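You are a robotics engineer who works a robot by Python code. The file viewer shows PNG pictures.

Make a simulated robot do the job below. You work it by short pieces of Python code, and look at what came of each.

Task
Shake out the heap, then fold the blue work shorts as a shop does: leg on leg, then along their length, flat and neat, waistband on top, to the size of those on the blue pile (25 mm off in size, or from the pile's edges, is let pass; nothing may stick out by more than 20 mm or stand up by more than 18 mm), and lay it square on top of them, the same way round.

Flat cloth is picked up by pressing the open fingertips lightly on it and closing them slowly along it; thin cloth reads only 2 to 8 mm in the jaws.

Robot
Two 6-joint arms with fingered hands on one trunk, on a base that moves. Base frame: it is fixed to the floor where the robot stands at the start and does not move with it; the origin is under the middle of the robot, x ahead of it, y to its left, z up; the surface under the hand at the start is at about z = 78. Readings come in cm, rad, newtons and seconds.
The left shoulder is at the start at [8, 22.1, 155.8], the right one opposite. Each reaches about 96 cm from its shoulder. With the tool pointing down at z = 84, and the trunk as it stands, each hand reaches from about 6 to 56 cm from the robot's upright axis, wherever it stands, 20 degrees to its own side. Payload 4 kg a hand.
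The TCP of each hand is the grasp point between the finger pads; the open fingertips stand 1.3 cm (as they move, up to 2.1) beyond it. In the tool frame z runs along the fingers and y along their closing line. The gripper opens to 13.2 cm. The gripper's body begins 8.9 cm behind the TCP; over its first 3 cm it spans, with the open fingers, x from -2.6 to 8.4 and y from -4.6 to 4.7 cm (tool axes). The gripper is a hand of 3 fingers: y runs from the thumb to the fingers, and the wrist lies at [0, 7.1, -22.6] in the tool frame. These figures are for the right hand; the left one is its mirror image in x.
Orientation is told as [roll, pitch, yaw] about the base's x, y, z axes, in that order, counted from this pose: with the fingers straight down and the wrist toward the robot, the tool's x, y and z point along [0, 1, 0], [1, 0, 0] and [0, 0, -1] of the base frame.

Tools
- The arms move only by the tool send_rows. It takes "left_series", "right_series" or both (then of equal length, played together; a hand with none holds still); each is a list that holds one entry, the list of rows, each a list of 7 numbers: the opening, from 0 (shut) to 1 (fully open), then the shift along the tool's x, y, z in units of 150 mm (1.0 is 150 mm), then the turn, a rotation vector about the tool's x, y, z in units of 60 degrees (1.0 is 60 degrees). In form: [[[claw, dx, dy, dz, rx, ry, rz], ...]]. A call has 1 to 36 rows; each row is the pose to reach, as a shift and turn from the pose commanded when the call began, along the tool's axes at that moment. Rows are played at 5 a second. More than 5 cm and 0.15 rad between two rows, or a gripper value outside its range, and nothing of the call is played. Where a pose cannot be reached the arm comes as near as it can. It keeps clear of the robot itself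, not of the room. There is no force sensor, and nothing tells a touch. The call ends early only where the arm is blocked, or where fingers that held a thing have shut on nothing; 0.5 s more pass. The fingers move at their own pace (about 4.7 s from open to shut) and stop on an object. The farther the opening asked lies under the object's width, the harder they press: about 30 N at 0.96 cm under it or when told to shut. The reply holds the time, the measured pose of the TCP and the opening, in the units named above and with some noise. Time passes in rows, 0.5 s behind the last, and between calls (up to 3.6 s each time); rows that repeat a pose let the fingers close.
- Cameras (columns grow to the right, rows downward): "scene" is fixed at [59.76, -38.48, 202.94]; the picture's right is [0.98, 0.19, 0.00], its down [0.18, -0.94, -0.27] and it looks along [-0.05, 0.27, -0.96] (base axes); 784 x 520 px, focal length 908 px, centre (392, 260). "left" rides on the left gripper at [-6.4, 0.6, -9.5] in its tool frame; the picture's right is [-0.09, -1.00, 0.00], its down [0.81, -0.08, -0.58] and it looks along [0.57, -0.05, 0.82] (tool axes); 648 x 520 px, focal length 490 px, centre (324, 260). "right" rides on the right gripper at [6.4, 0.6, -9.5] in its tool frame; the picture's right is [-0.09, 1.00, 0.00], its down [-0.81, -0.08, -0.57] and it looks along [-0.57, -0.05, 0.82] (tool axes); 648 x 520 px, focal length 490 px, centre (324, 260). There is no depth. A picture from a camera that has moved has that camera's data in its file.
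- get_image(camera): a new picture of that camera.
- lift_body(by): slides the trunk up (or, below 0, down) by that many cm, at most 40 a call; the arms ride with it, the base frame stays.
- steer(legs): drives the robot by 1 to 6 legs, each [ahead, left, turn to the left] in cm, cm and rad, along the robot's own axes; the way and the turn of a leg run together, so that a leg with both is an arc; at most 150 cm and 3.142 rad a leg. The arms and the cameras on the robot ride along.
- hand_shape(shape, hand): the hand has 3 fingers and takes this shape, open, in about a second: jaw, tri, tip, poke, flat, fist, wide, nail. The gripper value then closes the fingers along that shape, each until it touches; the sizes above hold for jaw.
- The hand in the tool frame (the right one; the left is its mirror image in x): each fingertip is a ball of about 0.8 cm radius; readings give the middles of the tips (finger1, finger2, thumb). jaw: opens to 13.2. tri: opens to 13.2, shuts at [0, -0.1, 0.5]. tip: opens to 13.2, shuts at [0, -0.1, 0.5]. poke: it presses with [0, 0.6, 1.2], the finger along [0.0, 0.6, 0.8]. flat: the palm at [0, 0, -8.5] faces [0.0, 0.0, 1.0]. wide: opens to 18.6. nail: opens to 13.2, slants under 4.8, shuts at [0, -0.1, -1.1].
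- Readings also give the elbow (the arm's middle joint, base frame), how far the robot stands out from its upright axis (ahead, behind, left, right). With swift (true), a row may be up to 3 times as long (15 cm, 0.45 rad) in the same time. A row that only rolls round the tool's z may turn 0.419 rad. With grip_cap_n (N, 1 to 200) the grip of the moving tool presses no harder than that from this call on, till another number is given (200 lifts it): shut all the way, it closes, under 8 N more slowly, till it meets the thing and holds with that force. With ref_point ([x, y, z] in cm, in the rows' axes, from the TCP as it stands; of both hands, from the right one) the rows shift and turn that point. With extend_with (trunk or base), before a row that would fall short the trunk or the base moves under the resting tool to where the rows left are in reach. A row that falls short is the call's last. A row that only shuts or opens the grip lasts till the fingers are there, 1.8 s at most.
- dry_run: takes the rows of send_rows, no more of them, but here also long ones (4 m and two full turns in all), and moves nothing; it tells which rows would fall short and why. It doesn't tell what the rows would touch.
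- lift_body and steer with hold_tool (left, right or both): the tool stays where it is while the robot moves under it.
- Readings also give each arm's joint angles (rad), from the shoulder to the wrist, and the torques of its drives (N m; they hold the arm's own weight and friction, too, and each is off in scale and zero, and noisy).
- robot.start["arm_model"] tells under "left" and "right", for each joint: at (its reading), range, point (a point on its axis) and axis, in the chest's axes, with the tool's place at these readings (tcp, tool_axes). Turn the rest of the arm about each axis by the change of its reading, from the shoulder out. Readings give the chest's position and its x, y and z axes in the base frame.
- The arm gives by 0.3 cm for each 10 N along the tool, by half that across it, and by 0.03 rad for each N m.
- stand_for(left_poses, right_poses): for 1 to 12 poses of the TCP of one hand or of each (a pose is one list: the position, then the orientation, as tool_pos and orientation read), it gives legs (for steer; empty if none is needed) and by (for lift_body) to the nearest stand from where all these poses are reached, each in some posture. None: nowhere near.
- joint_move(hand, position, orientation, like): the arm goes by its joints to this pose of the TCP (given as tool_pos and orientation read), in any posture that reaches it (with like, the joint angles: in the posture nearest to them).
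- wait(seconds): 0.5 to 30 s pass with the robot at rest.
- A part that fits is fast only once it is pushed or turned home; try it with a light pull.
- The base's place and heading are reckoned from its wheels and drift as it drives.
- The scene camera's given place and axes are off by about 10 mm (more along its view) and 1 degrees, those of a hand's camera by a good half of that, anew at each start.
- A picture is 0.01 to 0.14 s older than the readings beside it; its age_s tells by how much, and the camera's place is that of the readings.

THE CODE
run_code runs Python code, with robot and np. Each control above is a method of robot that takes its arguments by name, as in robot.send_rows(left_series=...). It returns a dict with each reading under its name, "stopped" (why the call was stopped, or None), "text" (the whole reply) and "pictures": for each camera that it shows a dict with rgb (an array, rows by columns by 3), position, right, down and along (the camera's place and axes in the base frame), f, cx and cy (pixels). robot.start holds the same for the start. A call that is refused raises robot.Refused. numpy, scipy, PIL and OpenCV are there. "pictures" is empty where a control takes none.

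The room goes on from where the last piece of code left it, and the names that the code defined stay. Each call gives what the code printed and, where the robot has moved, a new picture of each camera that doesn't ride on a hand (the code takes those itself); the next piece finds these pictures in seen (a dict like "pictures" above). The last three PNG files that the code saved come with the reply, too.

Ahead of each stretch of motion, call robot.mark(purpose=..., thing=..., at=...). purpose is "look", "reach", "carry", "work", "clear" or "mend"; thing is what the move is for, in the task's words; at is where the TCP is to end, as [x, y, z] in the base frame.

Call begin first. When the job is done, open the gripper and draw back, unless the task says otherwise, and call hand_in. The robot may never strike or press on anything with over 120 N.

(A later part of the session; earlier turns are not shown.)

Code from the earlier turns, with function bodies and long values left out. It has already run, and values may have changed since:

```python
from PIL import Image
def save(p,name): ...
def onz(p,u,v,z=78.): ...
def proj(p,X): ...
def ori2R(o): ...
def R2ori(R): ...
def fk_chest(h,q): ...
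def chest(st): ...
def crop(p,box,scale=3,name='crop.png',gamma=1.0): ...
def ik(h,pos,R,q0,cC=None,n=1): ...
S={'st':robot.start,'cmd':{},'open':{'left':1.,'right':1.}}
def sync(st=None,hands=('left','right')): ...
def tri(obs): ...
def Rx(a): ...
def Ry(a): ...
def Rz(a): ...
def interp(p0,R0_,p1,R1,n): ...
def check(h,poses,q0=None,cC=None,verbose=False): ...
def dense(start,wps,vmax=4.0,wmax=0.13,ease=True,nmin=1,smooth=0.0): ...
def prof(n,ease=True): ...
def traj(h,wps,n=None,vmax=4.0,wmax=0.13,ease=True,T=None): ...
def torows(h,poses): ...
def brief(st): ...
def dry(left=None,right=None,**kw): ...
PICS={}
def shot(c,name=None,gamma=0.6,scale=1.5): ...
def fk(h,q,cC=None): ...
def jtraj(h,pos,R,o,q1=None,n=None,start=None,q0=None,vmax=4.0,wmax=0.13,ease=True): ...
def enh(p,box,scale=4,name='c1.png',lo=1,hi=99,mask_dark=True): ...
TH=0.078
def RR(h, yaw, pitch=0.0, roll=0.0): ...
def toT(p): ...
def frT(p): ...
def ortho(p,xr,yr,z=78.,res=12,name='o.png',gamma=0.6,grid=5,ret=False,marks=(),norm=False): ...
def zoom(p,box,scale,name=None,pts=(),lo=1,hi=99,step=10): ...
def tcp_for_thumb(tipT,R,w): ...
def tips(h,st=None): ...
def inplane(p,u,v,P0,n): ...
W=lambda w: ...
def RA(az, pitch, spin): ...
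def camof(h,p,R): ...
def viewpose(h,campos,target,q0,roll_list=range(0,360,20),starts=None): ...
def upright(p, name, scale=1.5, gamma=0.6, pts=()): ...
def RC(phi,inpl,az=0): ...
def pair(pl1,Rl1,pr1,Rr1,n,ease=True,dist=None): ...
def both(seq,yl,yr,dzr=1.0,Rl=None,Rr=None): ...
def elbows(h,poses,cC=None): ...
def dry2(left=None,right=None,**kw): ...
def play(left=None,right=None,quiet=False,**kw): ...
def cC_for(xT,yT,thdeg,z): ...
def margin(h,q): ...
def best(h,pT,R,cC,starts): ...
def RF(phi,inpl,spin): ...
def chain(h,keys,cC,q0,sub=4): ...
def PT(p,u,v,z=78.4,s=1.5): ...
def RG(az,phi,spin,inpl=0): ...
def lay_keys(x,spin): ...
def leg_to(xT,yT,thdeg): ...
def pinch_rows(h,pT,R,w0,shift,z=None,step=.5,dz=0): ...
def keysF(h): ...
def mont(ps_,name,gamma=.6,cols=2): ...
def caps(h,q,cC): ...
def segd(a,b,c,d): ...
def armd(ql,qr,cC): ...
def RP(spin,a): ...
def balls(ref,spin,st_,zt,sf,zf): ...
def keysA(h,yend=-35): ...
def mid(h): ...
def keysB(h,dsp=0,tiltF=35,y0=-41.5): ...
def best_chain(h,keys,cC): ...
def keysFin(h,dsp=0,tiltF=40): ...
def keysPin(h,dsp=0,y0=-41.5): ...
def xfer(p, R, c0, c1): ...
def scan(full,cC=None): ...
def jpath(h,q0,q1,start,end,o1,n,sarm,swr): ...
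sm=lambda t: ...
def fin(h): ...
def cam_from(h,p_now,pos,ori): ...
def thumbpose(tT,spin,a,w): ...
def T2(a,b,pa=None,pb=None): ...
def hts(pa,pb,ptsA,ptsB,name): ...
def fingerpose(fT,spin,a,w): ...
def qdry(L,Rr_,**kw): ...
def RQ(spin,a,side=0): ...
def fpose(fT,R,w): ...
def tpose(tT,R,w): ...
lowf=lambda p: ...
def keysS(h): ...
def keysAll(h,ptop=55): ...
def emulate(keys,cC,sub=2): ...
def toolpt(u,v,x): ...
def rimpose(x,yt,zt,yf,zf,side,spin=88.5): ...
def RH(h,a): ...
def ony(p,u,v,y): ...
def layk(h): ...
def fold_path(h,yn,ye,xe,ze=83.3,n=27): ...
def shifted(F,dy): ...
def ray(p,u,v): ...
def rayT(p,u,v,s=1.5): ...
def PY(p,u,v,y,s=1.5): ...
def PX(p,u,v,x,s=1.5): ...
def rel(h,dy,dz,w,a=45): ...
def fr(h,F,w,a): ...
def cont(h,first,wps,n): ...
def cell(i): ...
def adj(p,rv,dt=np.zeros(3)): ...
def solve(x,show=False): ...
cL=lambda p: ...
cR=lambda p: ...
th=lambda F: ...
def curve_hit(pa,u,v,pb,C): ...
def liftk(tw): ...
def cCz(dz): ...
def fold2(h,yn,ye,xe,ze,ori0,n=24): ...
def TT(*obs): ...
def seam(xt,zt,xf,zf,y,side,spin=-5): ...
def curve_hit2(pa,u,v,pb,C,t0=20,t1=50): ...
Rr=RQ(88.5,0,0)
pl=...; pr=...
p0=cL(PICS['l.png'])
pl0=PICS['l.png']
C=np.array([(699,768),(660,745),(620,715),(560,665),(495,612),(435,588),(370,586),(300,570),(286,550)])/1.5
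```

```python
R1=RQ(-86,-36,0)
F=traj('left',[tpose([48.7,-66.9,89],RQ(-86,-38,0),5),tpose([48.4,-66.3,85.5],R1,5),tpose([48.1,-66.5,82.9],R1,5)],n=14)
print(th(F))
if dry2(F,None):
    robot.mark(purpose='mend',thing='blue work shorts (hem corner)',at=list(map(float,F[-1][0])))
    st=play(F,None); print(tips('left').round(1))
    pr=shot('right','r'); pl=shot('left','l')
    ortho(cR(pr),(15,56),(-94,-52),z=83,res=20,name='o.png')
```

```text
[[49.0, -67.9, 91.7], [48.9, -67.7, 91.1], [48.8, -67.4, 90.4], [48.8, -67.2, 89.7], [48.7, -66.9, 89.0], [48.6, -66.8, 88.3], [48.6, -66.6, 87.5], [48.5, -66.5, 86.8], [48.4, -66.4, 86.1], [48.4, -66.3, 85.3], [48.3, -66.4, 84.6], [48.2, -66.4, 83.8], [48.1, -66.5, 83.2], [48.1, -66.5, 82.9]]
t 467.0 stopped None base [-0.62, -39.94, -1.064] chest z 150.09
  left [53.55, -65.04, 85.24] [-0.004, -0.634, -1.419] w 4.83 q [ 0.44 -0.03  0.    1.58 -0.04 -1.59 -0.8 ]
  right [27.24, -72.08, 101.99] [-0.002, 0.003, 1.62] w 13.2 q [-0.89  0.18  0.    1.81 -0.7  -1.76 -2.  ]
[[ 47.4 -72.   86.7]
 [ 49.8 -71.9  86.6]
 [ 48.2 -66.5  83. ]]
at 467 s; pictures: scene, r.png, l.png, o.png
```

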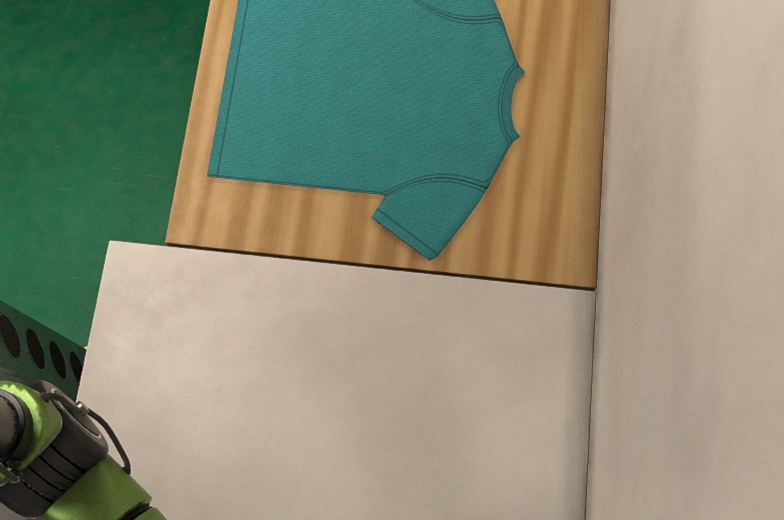

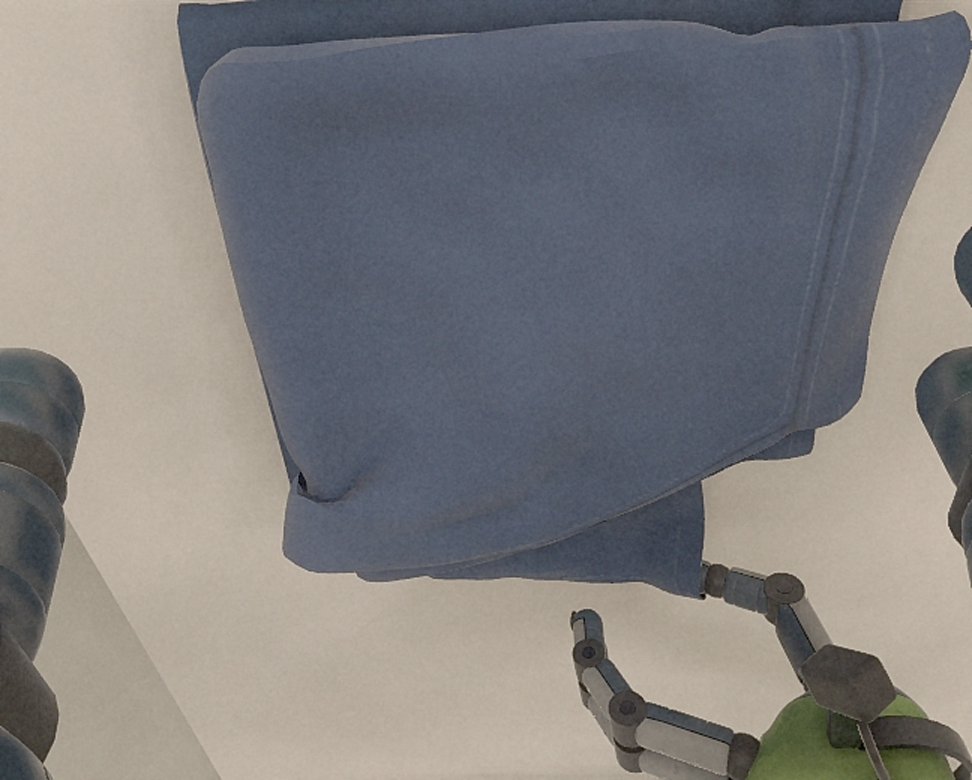

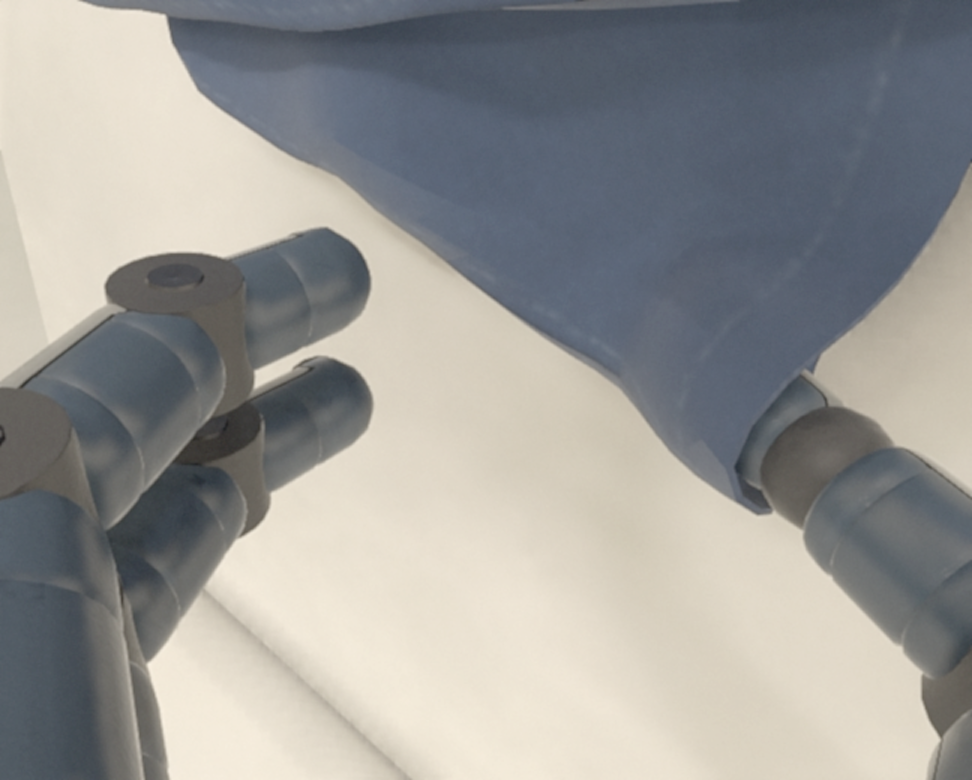

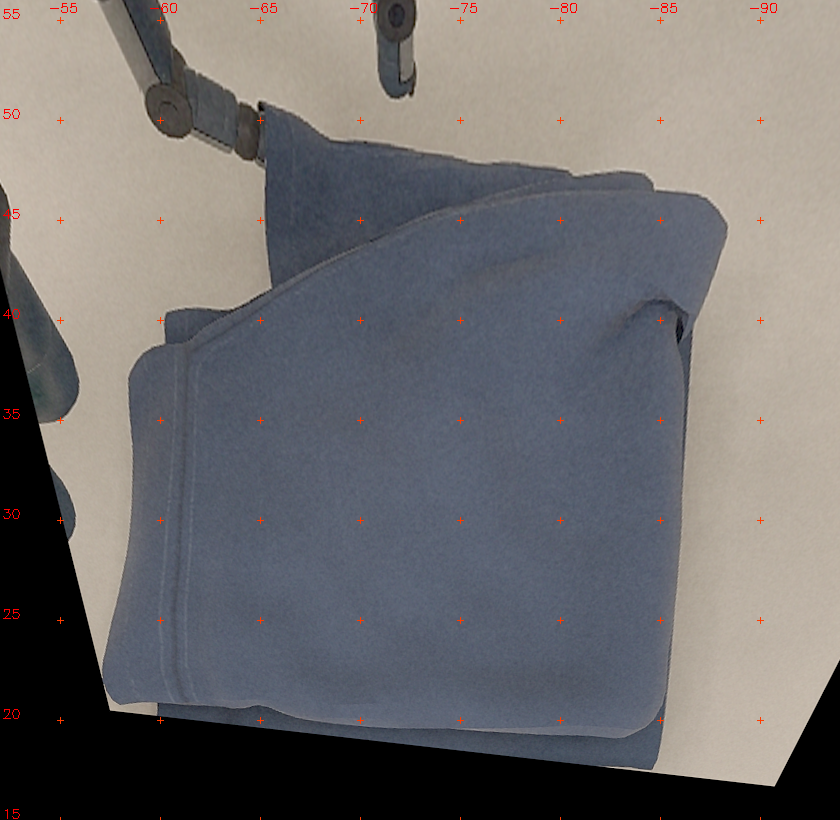

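```python
print([ (np.round(j['range'],2).tolist()) for j in robot.start['arm_model']['left']['joints']] if 'joints' in robot.start['arm_model']['left'] else robot.start['arm_model']['left'].keys())
F=traj('left',[tpose([46.9,-66.4,83.0],R1,5),tpose([46.2,-64.6,83.1],RQ(-86,-32,0),5),tpose([46.0,-62.7,83.4],RQ(-86,-28,0),5)],n=10)
print(th(F))
if dry2(F,None):
    robot.mark(purpose='clear',thing='blue work shorts (hem corner)',at=list(map(float,F[-1][0])))
    st=play(F,None); print(tips('left').round(1))
    pr=shot('right','r'); pl=shot('left','l')
    ortho(cR(pr),(15,56),(-94,-52),z=83,res=20,name='o.png')
```

```text
dict_keys(['at', 'range', 'point', 'axis', 'slides', 'tcp', 'tool_axes'])
[[47.8, -66.5, 82.9], [47.3, -66.4, 83.0], [46.8, -66.2, 83.0], [46.6, -65.7, 83.0], [46.4, -65.1, 83.1], [46.2, -64.6, 83.1], [46.1, -64.0, 83.2], [46.1, -63.4, 83.3], [46.0, -62.9, 83.4], [46.0, -62.7, 83.4]]
t 469.3 stopped None base [-0.62, -39.94, -1.064] chest z 150.09
  left [51.19, -61.74, 85.37] [-0.004, -0.489, -1.417] w 4.83 q [ 0.41 -0.08  0.    1.65 -0.14 -1.72 -0.78]
  right [27.24, -72.08, 102.0] [-0.002, 0.003, 1.62] w 13.2 q [-0.89  0.18  0.    1.81 -0.7  -1.76 -2.  ]
[[ 45.3 -68.7  86.4]
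 [ 47.7 -68.6  86.3]
 [ 46.  -62.7  83.5]]
at 469 s; pictures: scene, r.png, l.png, o.png
```

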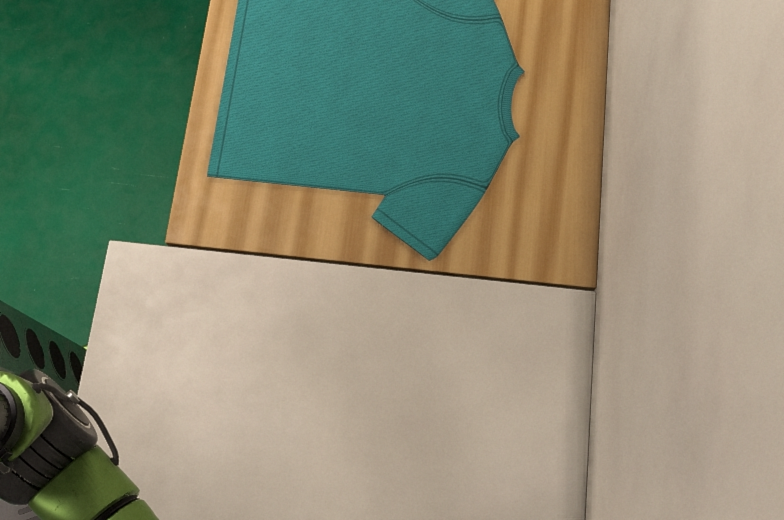

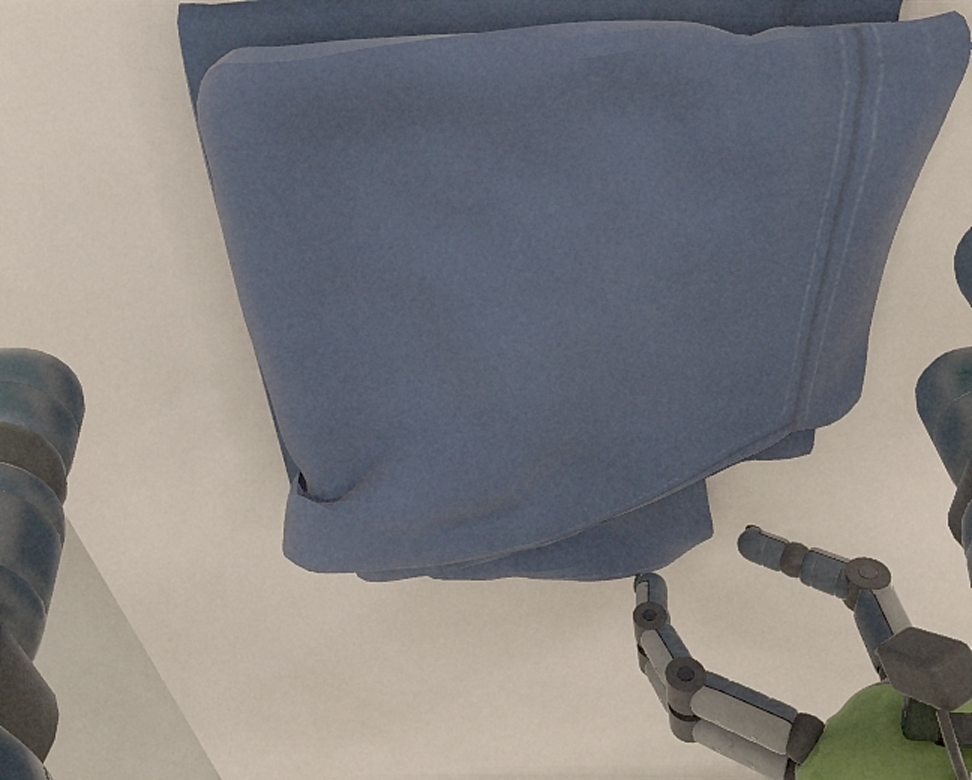

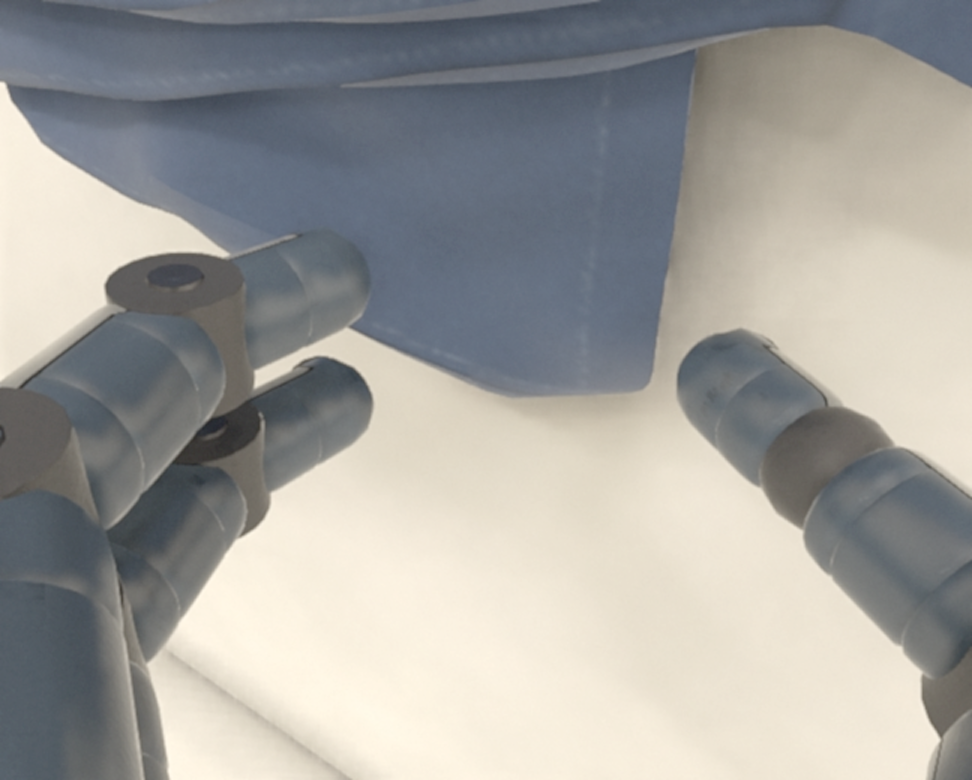

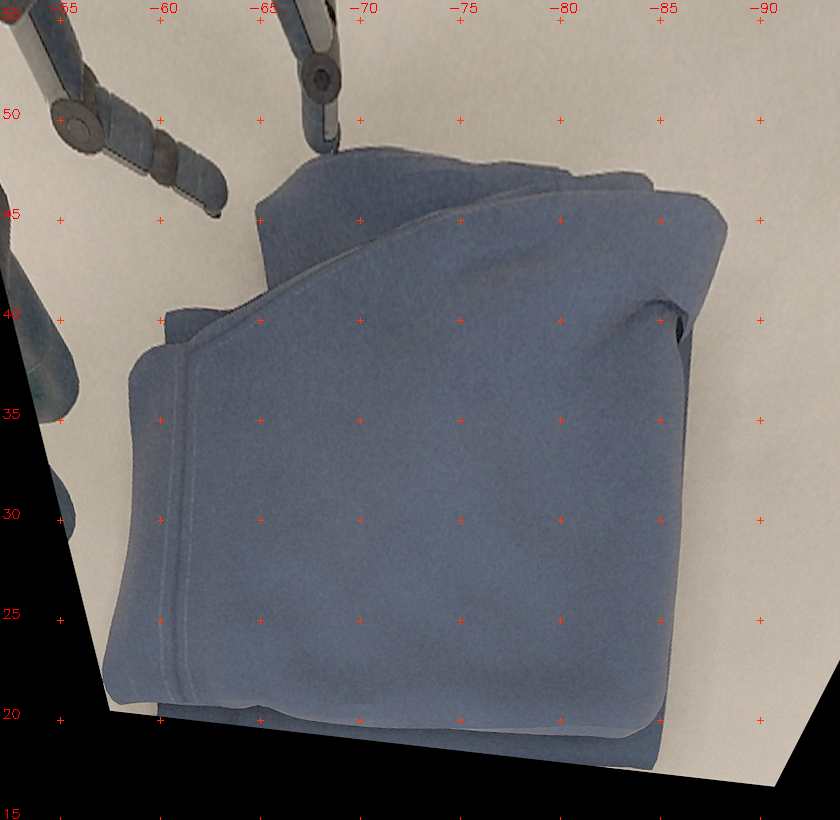

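```python
am=robot.start['arm_model']['left']; print(np.round(am['range'],2).tolist())
cC=chest(S['st']); q0=np.array(S['st']['left_joint angles'])
def tryp(h,pT,R,q=None):
    q=np.array(S['st'][h+'_joint angles']) if q is None else q
    qq,e=ik(h,frT(pT),R,q,cC); return np.round(qq,2),round(float(e),2)
for spin in (-86,-45,-5,45,88):
    for a,sd in ((0,0),(-20,0),(20,0),(0,-20),(0,20),(-40,0),(40,0)):
        R=RQ(spin,a,sd); M=Rz(TH).T@R
        q,e=tryp('left',[45,-85,85],R)
        print(spin,a,sd,'z',M[:,2].round(2),'y',M[:,1].round(2),q,e)
```

```text
[[-1.87, 1.87], [-1.15, 2.16], [0.0, 0.0], [0.03, 2.57], [-2.86, 2.86], [-2.01, 2.01], [-3.0, 3.0]]
-86 0 0 z [ 0.  0. -1.] y [ 0.07 -1.    0.  ] [ 0.01  0.85  0.    0.21 -0.24 -1.68 -0.32] 1.25
-86 -20 0 z [ 0.02 -0.34 -0.94] y [ 0.07 -0.94  0.34] [ 0.07  0.45  0.    0.95 -0.15 -1.72 -0.43] 0.0
-86 20 0 z [-0.02  0.34 -0.94] y [ 0.07 -0.94 -0.34] [-0.03  0.86  0.    0.21 -0.31 -1.84 -0.3 ] 6.26
-86 0 -20 z [-0.34 -0.02 -0.94] y [ 0.07 -1.    0.  ] [ 0.12  0.86  0.    0.21 -0.07 -1.71 -0.57] 3.47
-86 0 20 z [ 0.34  0.02 -0.94] y [ 0.07 -1.    0.  ] [-0.11  0.82  0.    0.21 -0.43 -1.66 -0.02] 0.52
-86 -40 0 z [ 0.04 -0.64 -0.77] y [ 0.05 -0.76  0.64] [ 0.14  0.23  0.    1.23 -0.   -1.46 -0.5 ] 0.0
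-86 40 0 z [-0.04  0.64 -0.77] y [ 0.05 -0.76 -0.64] [-0.06  0.86  0.    0.21 -0.39 -1.98 -0.32] 11.37
-45 0 0 z [ 0.  0. -1.] y [ 0.71 -0.71  0.  ] [ 0.09  0.85  0.    0.21  0.17 -1.69  0.23] 1.4
-45 -20 0 z [ 0.24 -0.24 -0.94] y [ 0.66 -0.66  0.34] [ 0.05  0.45  0.    0.95  0.1  -1.74  0.3 ] 0.0
-45 20 0 z [-0.24  0.24 -0.94] y [ 0.66 -0.66 -0.34] [ 0.12  0.86  0.    0.21  0.22 -1.85  0.22] 6.52
-45 0 -20 z [-0.24 -0.24 -0.94] y [ 0.71 -0.71  0.  ] [ 0.22  0.83  0.    0.21  0.36 -1.68 -0.06] 1.11
-45 0 20 z [ 0.24  0.24 -0.94] y [ 0.71 -0.71  0.  ] [-0.02  0.85  0.    0.21 -0.01 -1.72  0.48] 3.21
-45 -40 0 z [ 0.45 -0.45 -0.77] y [ 0.54 -0.54  0.64] [-0.    0.22  0.    1.25 -0.   -1.46  0.35] 0.0
-45 40 0 z [-0.45  0.45 -0.77] y [ 0.54 -0.54 -0.64] [ 0.14  0.87  0.    0.21  0.28 -2.    0.23] 11.73
-5 0 0 z [ 0.  0. -1.] y [ 1.   -0.09  0.  ] [ 0.16  0.8   0.    0.29  0.52 -1.57  0.76] 0.0
-5 -20 0 z [ 0.34 -0.03 -0.94] y [ 0.94 -0.08  0.34] [ 0.04  0.47  0.    0.92  0.29 -1.58  0.99] 0.0
-5 20 0 z [-0.34  0.03 -0.94] y [ 0.94 -0.08 -0.34] [ 0.25  0.83  0.    0.21  0.69 -1.69  0.66] 3.98
-5 0 -20 z [-0.03 -0.34 -0.94] y [ 1.   -0.09  0.  ] [ 0.25  0.46  0.    0.86  0.7  -1.65  0.61] 0.0
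-5 0 20 z [ 0.03  0.34 -0.94] y [ 1.   -0.09  0.  ] [ 0.08  0.86  0.    0.21  0.39 -1.6   0.98] 3.79
-5 -40 0 z [ 0.64 -0.06 -0.77] y [ 0.76 -0.07  0.64] [-0.1   0.35  0.    1.05 -0.   -1.4   1.15] 0.0
-5 40 0 z [-0.64  0.06 -0.77] y [ 0.76 -0.07 -0.64] [ 0.31  0.8   0.    0.21  0.84 -1.82  0.65] 8.36
45 0 0 z [ 0.  0. -1.] y [0.71 0.71 0.  ] [ 0.19  0.44  0.    0.93  0.71 -1.32  1.57] 0.0
45 -20 0 z [ 0.24  0.24 -0.94] y [0.66 0.66 0.34] [ 0.04  0.51  0.    0.86  0.35 -1.27  1.8 ] 0.0
45 20 0 z [-0.24 -0.24 -0.94] y [ 0.66  0.66 -0.34] [ 0.33  0.47  0.    0.76  1.08 -1.39  1.29] 0.0
45 0 -20 z [ 0.24 -0.24 -0.94] y [0.71 0.71 0.  ] [ 0.16  0.2   0.    1.24  0.71 -1.09  1.41] 0.0
45 0 20 z [-0.24  0.24 -0.94] y [0.71 0.71 0.  ] [ 0.21  0.83  0.    0.21  0.76 -1.3   1.53] 1.5
45 -40 0 z [ 0.45  0.45 -0.77] y [0.54 0.54 0.64] [-0.09  0.74  0.    0.39 -0.   -1.13  2.02] 0.0
45 40 0 z [-0.45 -0.45 -0.77] y [ 0.54  0.54 -0.64] [ 0.43  0.68  0.    0.21  1.38 -1.48  0.88] 1.05
88 0 0 z [ 0.  0. -1.] y [0.03 1.   0.  ] [ 0.13  0.29  0.    1.16  0.48 -0.91  2.35] 0.0
88 -20 0 z [ 0.01  0.34 -0.94] y [0.03 0.94 0.34] [ 0.05  0.53  0.    0.82  0.19 -1.05  2.55] 0.0
88 20 0 z [-0.01 -0.34 -0.94] y [ 0.03  0.94 -0.34] [ 0.23  0.14  0.    1.25  0.98 -0.74  1.91] 0.0
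88 0 -20 z [ 0.34 -0.01 -0.94] y [0.03 1.   0.  ] [-0.01  0.18  0.    1.27  0.07 -0.69  2.52] 0.0
88 0 20 z [-0.34  0.01 -0.94] y [0.03 1.   0.  ] [ 0.25  0.48  0.    0.84  0.79 -1.07  2.24] 0.0
88 -40 0 z [ 0.02  0.64 -0.77] y [0.03 0.77 0.64] [-0.01  0.85  0.    0.21  0.01 -0.98  2.67] 2.34
88 40 0 z [-0.02 -0.64 -0.77] y [ 0.03  0.77 -0.64] [ 0.32  0.09  0.    1.12  1.68 -0.78  1.24] 0.0
at 469 s; pictures: none, as the robot has not moved
```

```python
Rv=RQ(88,0,14)
F=traj('left',[(frT([46.5,-65.0,91]),RQ(-70,-30,0),W(5.5)),(frT([49,-70,95]),RQ(-5,-16,-10),W(7)),(frT([51,-76,95]),RQ(45,-4,0),W(8)),(frT([52,-80,93]),Rv,W(9))],n=28)
o,q=scan({'left':F,'right':[S['cmd']['right']+(S['open']['right'],)]*len(F)}); print(o.round(2), q['left'].round(2))
print(dry2(F,None))
```

```text
[[15.77  0.    0.05 86.31]
 [15.13  0.    0.09 88.21]
 [14.28  0.    0.12 90.57]
 [13.92  0.    0.12 91.35]
 [13.71  0.    0.12 91.78]
 [13.56  0.    0.12 92.21]
 [13.47  0.39  0.12 92.64]
 [13.36  0.75  0.12 93.07]
 [13.25  0.98  0.12 93.5 ]
 [13.16  1.09  0.12 93.93]
 [12.87  1.07  0.12 94.36]
 [12.55  0.92  0.12 94.79]
 [12.21  0.57  0.12 95.  ]
 [11.89  0.01  0.12 95.  ]
 [11.69  0.    0.12 95.  ]
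 [11.49  0.    0.12 95.  ]
 [11.29  0.    0.12 95.  ]
 [11.1   0.    0.12 95.  ]
 [10.91  0.    0.12 95.  ]
 [10.72  0.    0.12 95.  ]
 [10.6   0.    0.12 94.84]
 [10.44  0.    0.12 94.54]
 [10.31  0.    0.12 94.24]
 [10.21  0.    0.12 93.95]
 [10.13  0.    0.12 93.65]
 [10.06  0.    0.12 93.36]
 [10.01  0.    0.09 93.12]
 [ 9.99  0.    0.05 93.  ]] [ 0.39  0.39  0.    1.23  0.67 -1.32  2.31]
left hand would fall short: row 7, 8, 9, 10, 11, 12, 13, 14 (row 7: joint 5 at its end (1 is at the shoulder); short by 0.4 cm and 0.052 rad; another posture of the arm reaches the last pose; with extend_with the robot looks for a place from which the rows are in reach)
left fingertips at the last pose, as now bent (base frame): [[59.0, -72.3, 92.2], [56.6, -72.5, 92.7], [58.1, -79.1, 92.6]]
False
at 469 s; pictures: scene
```

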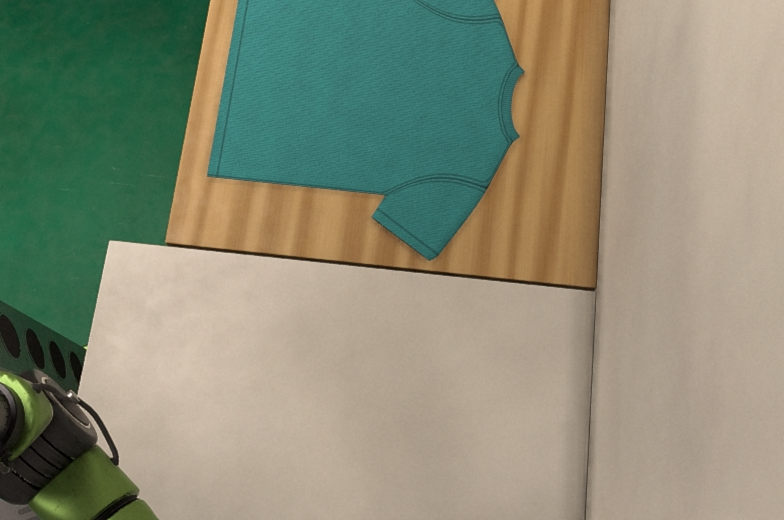

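```python
F=traj('left',[(frT([46.5,-65.0,89.5]),RQ(-72,-30,-4),W(5.5)),(frT([49,-70,91]),RQ(-5,-14,-22),W(7)),(frT([51,-76,92.5]),RQ(45,-2,-6),W(8)),(frT([52,-80,92.5]),Rv,W(9))],n=27)
o,q=scan({'left':F,'right':[S['cmd']['right']+(S['open']['right'],)]*len(F)}); print(o.max(0),o.min(0))
if dry2(F,None) and o[:,2].max()<.149:
    robot.mark(purpose='reach',thing='blue work shorts (far end of the fold)',at=list(map(float,F[-1][0])))
    st=play(F,None)
    pr=shot('right','r'); pl=shot('left','l')
    ortho(cL(pl),(15,56),(-94,-52),z=83,res=20,name='o.png')
```

```text
[15.97  0.    0.12 92.5 ] [ 9.98  0.    0.05 86.29]
t 475.3 stopped None base [-0.62, -39.94, -1.064] chest z 150.09
  left [58.09, -75.74, 92.51] [0.244, 0.0, 1.614] w 9.06 q [ 0.39  0.38  0.    1.24  0.68 -1.32  2.3 ]
  right [27.23, -72.08, 101.99] [-0.002, 0.003, 1.62] w 13.2 q [-0.89  0.18  0.    1.82 -0.7  -1.76 -2.  ]
at 475 s; pictures: scene, r.png, l.png, o.png
```

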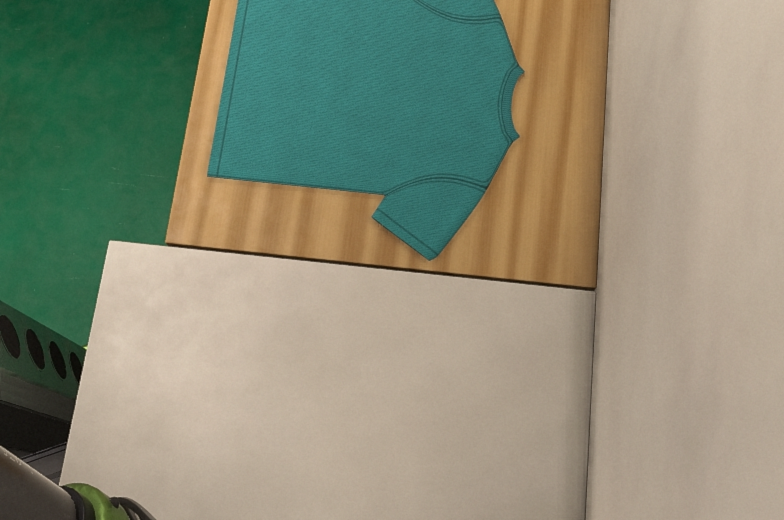

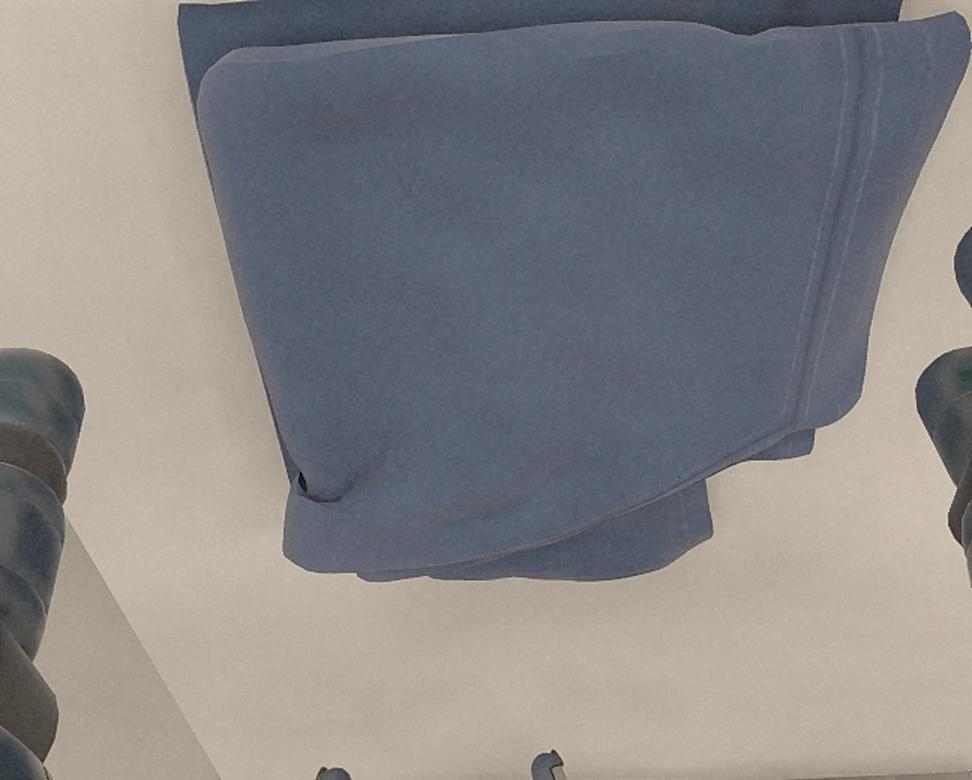

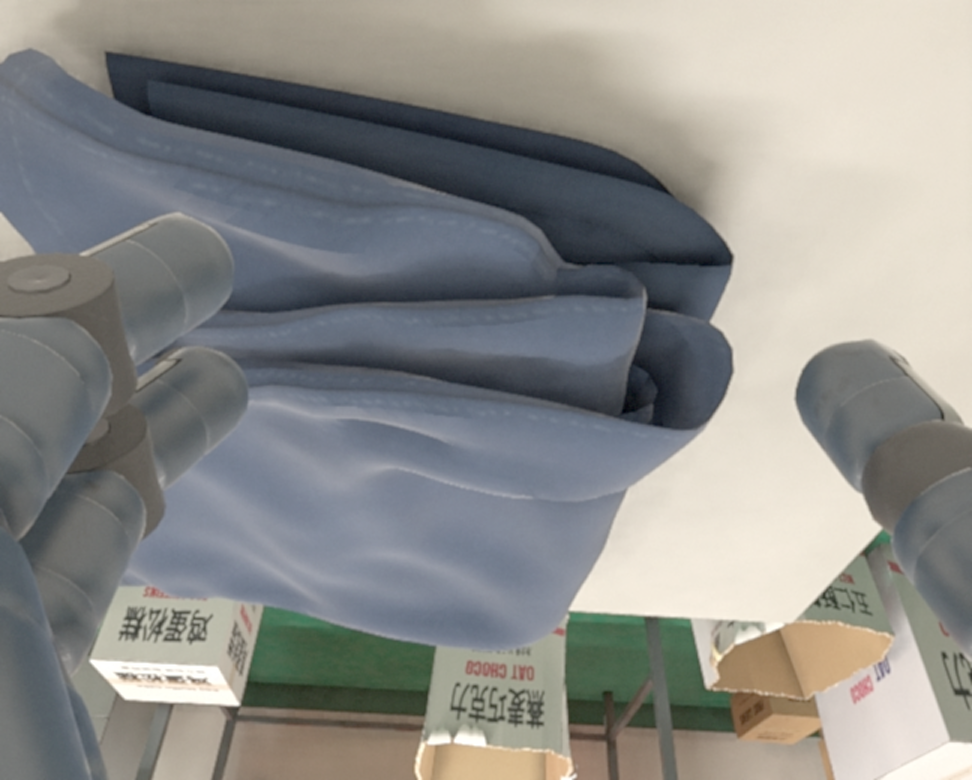

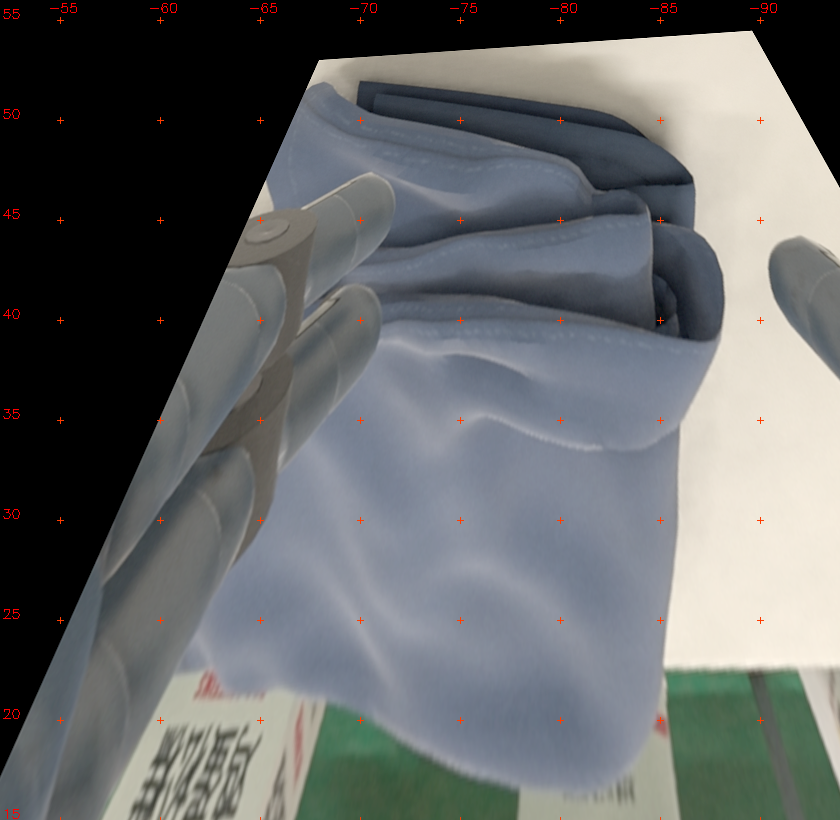

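```python
PICS['d_l']=pl; PICS['d_r']=pr
a=zoom(pl,(0,20,520,440),2.4)
Image.fromarray(a[::-1,::-1]).save('z.png')
zoom(pl,(300,120,510,350),4.5,'z2.png')
C=np.array([(286,510),(283,550),(292,563),(310,571),(360,573),(400,569),(450,562),(500,551),(550,536),(600,519),(650,500)])/1.5
for u,v in [(732,355),(722,405),(697,430),(670,429),(620,418),(560,405),(500,393),(440,380),(380,368),(300,362)]:
    print('outer',(u,v),curve_hit2(cL(pl),u/1.5,v/1.5,cR(pr),C,12,40))
C2=np.array([(356,572),(360,579),(375,582),(400,579),(450,572),(500,560),(550,542),(600,521)])/1.5
for u,v in [(645,296),(600,296),(540,297),(450,302),(350,305)]:
    print('inner',(u,v),curve_hit2(cL(pl),u/1.5,v/1.5,cR(pr),C2,12,40))
```

```text
outer (732, 355) (0.1, array([ 43. , -87.9,  82.9]))
outer (722, 405) (0.1, array([ 42.5, -87.4,  84.7]))
outer (697, 430) (0.0, array([ 41.1, -86.9,  84.7]))
outer (670, 429) (0.4, array([ 42.8, -85.4,  86.1]))
outer (620, 418) (0.4, array([ 43.1, -83.8,  86.1]))
outer (560, 405) (0.2, array([ 43.4, -81.9,  85.9]))
outer (500, 393) (0.4, array([ 43.5, -80.1,  85.6]))
outer (440, 380) (0.5, array([ 43.6, -78.2,  85.3]))
outer (380, 368) (0.3, array([ 43.5, -76.3,  85. ]))
outer (300, 362) (0.5, array([ 43.1, -73.7,  84.6]))
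inner (645, 296) (0.2, array([ 46.2, -84.1,  83.8]))
inner (600, 296) (0.2, array([ 46.2, -82.8,  84. ]))
inner (540, 297) (0.2, array([ 46.1, -81.1,  84.1]))
inner (450, 302) (0.1, array([ 45.7, -78.4,  84.1]))
inner (350, 305) (0.2, array([ 45. , -75.4,  83.8]))
at 475 s; pictures: z.png, z2.png
```

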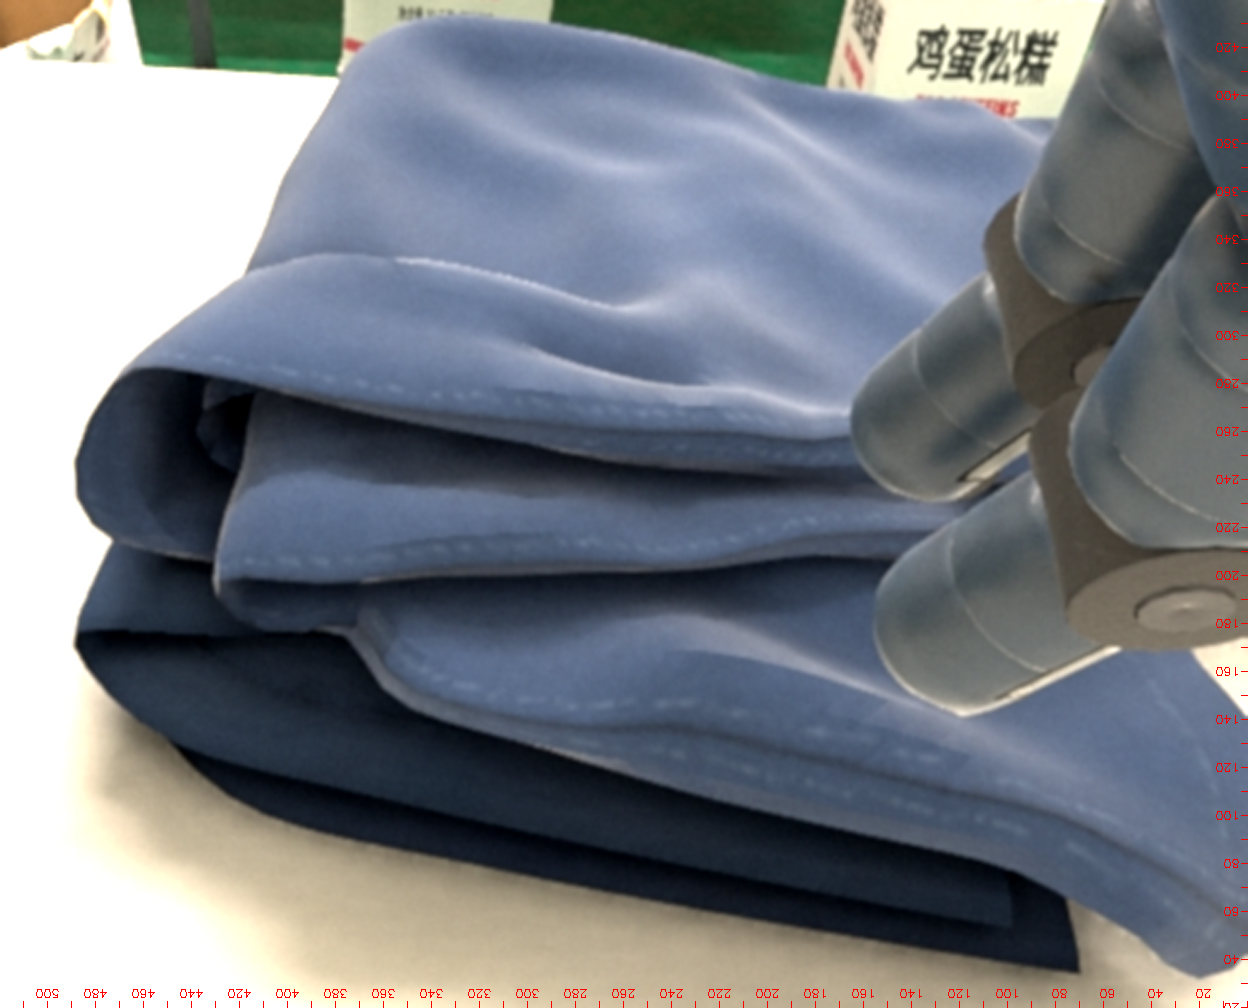

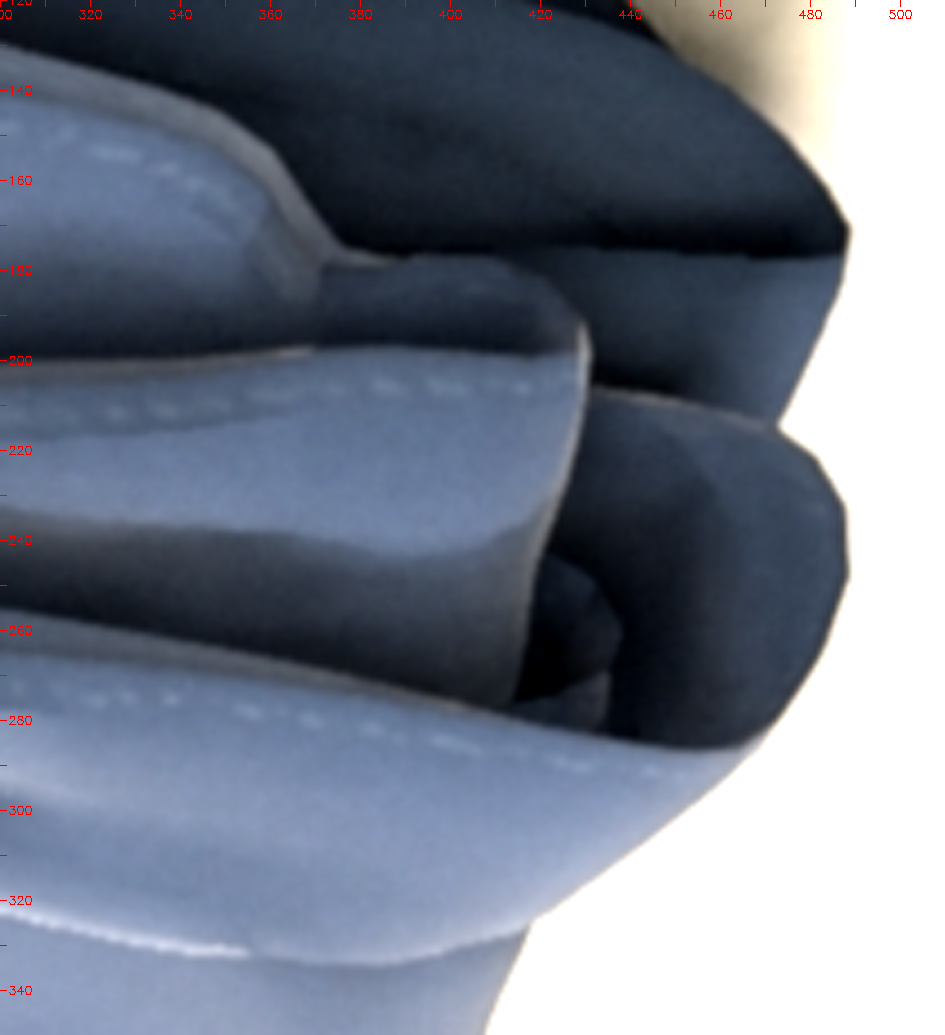

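```python
Rp=RQ(88,-10,10)
print((Rz(TH).T@Rp).round(2))
tg=np.array([41.9,-86.3,85.3])
F=traj('left',[(frT([45,-85.5,90.5]),RQ(88,-6,12),W(6)),(frT(tg+[0.3,0,2.2]),Rp,W(5.2)),(frT(tg),Rp,W(5.2))],n=12)
def tp3(p,R,o):
    w=o*13.18; return [np.round(toT(p+R@np.array(v)),1).tolist() for v in ([1.2,w/2+.8,.5],[-1.2,w/2+.8,.5],[0,-(w/2+.9),.42])]
print(tp3(*F[-1]))
o,q=scan({'left':F,'right':[S['cmd']['right']+(S['open']['right'],)]*len(F)}); print(o.max(0),o.min(0),q['left'].round(2))
if dry2(F,None) and o[:,0].min()>6:
    robot.mark(purpose='reach',thing='blue work shorts (far end of the fold)',at=list(map(float,F[-1][0])))
    st=play(F,None); print(tips('left').round(1))
    pr=shot('right','r'); pl=shot('left','l')
```

```text
[[-0.99  0.03 -0.17]
 [ 0.    0.98  0.18]
 [ 0.17  0.17 -0.97]]
[[40.8, -82.9, 85.6], [43.1, -82.9, 85.2], [41.7, -89.7, 84.3]]
[ 9.78  0.    0.03 92.37] [ 4.4  0.   0.  85.3] [ 0.09  0.45  0.    0.94  0.45 -1.05  2.5 ]
at 475 s; pictures: scene
```

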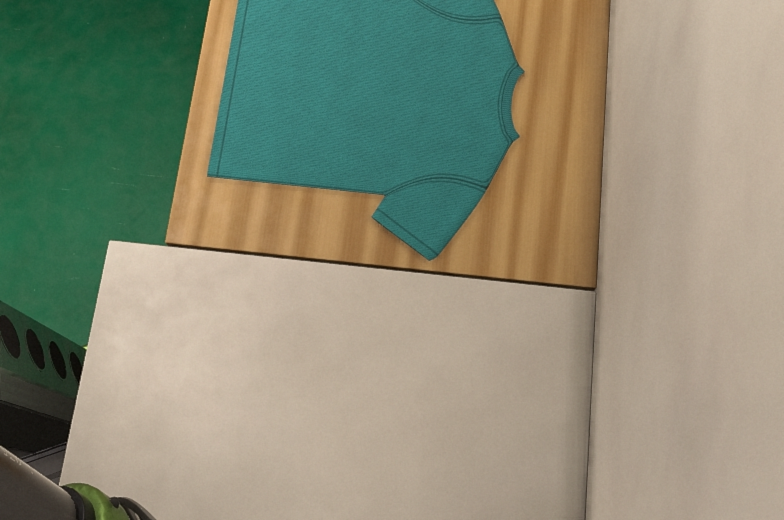

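```python
for pT in ([21.5,-74,102],[18,-74,102],[18,-78,102],[15,-76,101],[20,-80,101]):
    G=traj('right',[(frT(pT),Rr,1.0)],n=len(F))
    o,q=scan({'left':F,'right':G}); print(pT,o.max(0).round(2),o.min(0).round(2),q['right'].round(2))
```

```text
[21.5, -74, 102] [ 9.78  0.    0.03 92.37] [ 4.4  0.   0.  85.3] [-0.88  0.19  0.    1.8  -0.69 -1.75 -2.01]
[18, -74, 102] [ 9.84  0.    0.03 92.37] [ 6.47  0.    0.   85.3 ] [-0.86  0.1   0.    1.91 -0.69 -1.76 -2.04]
[18, -78, 102] [ 9.98  0.    0.03 92.37] [ 8.72  0.    0.   85.3 ] [-0.77  0.14  0.    1.87 -0.66 -1.7  -2.11]
[15, -76, 101] [ 9.95  0.    0.03 92.37] [ 9.07  0.    0.   85.3 ] [-0.79  0.04  0.    1.96 -0.66 -1.7  -2.08]
[20, -80, 101] [10.09  0.    0.03 92.37] [ 8.28  0.    0.   85.3 ] [-0.74  0.19  0.    1.77 -0.64 -1.65 -2.09]
at 475 s; pictures: none, as the robot has not moved
```

```python
G=traj('right',[(frT([17.5,-77,102.5]),Rr,1.0)],n=len(F))
o,q=scan({'left':F,'right':G}); print(o.min(0))
if dry2(F,G) and o[:,0].min()>6:
    robot.mark(purpose='reach',thing='blue work shorts (far end of the fold)',at=list(map(float,F[-1][0])))
    st=play(F,G); print(tips('left').round(1))
    pr=shot('right','r'); pl=shot('left','l'); PICS['e_r']=pr; PICS['e_l']=pl
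```

```text
[ 8.65  0.    0.   85.3 ]
t 478.2 stopped None base [-0.62, -39.94, -1.064] chest z 150.09
  left [48.46, -82.79, 85.3] [0.176, -0.175, 1.613] w 5.09 q [ 0.09  0.44  0.    0.98  0.45 -1.06  2.51]
  right [23.44, -75.38, 102.47] [-0.002, 0.002, 1.62] w 13.2 q [-0.8   0.11  0.    1.92 -0.67 -1.73 -2.1 ]
[[ 43.1 -82.9  85.2]
 [ 40.7 -82.9  85.5]
 [ 41.7 -89.7  84.2]]
at 478 s; pictures: scene, r.png, l.png
```

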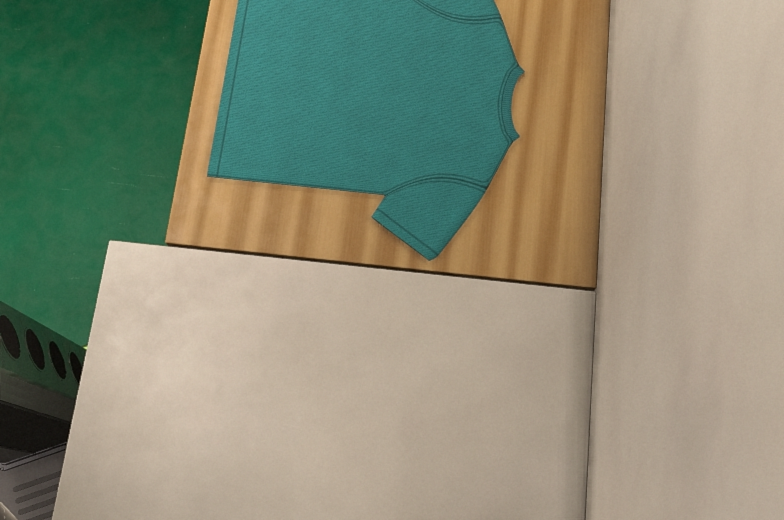

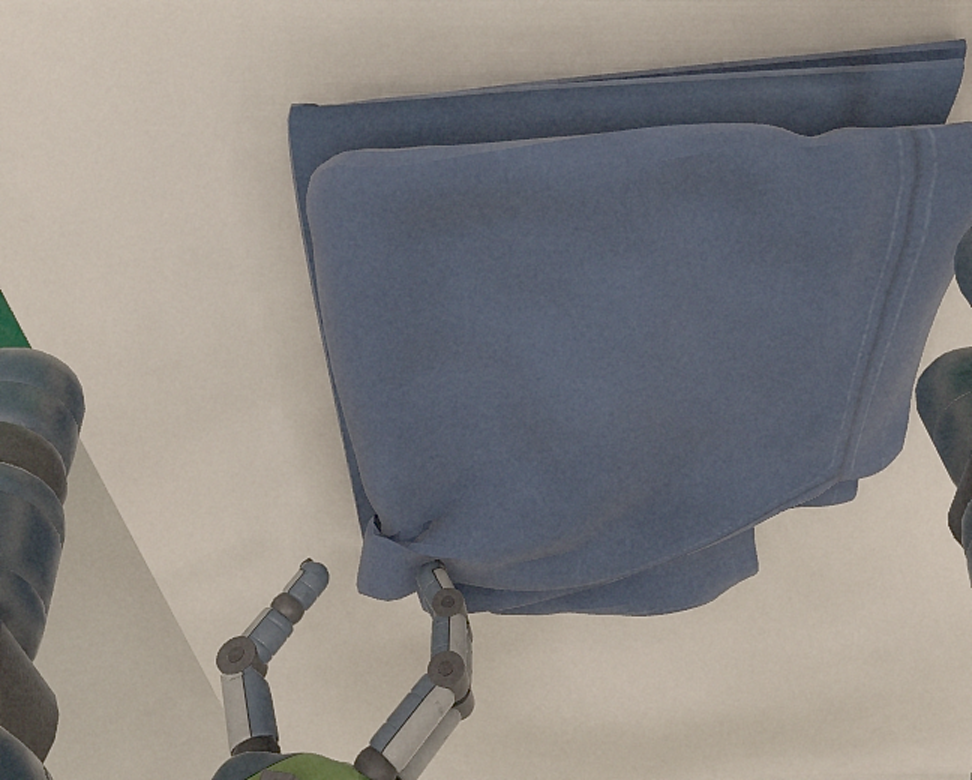

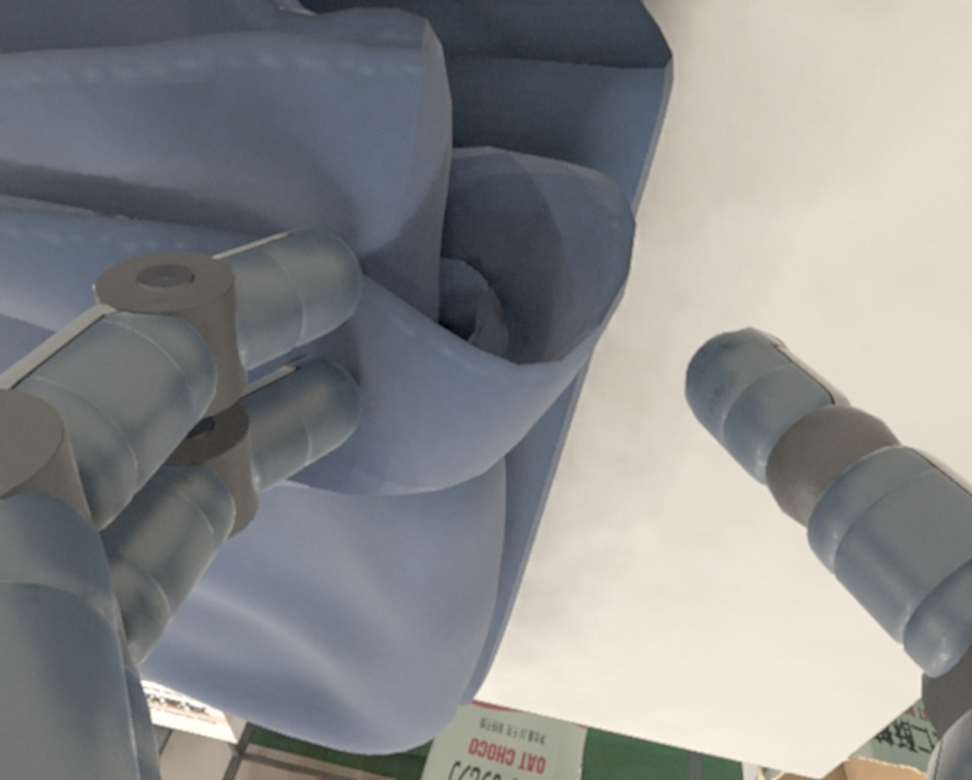

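```python
tg2=np.array([41.9,-85.9,85.3])
F=traj('left',[(frT(tg2),Rp,0.0)],n=11,ease=False); F+= [F[-1]]*2
robot.mark(purpose='reach',thing='blue work shorts (far end of the fold)',at=list(map(float,F[-1][0])))
st=play(F,None); print(tips('left').round(1))
pr=shot('right','r'); pl=shot('left','l')
```

```text
t 482.1 stopped None base [-0.62, -39.94, -1.064] chest z 150.09
  left [48.42, -82.42, 85.27] [0.176, -0.175, 1.613] w 0.83 q [ 0.09  0.42  0.    1.    0.45 -1.07  2.51]
  right [23.44, -75.39, 102.48] [-0.002, 0.002, 1.62] w 13.2 q [-0.8   0.11  0.    1.92 -0.67 -1.73 -2.1 ]
[[ 43.  -85.3  84.9]
 [ 40.6 -85.1  85.2]
 [ 41.9 -86.4  85.3]]
at 482 s; pictures: scene, r.png, l.png
```

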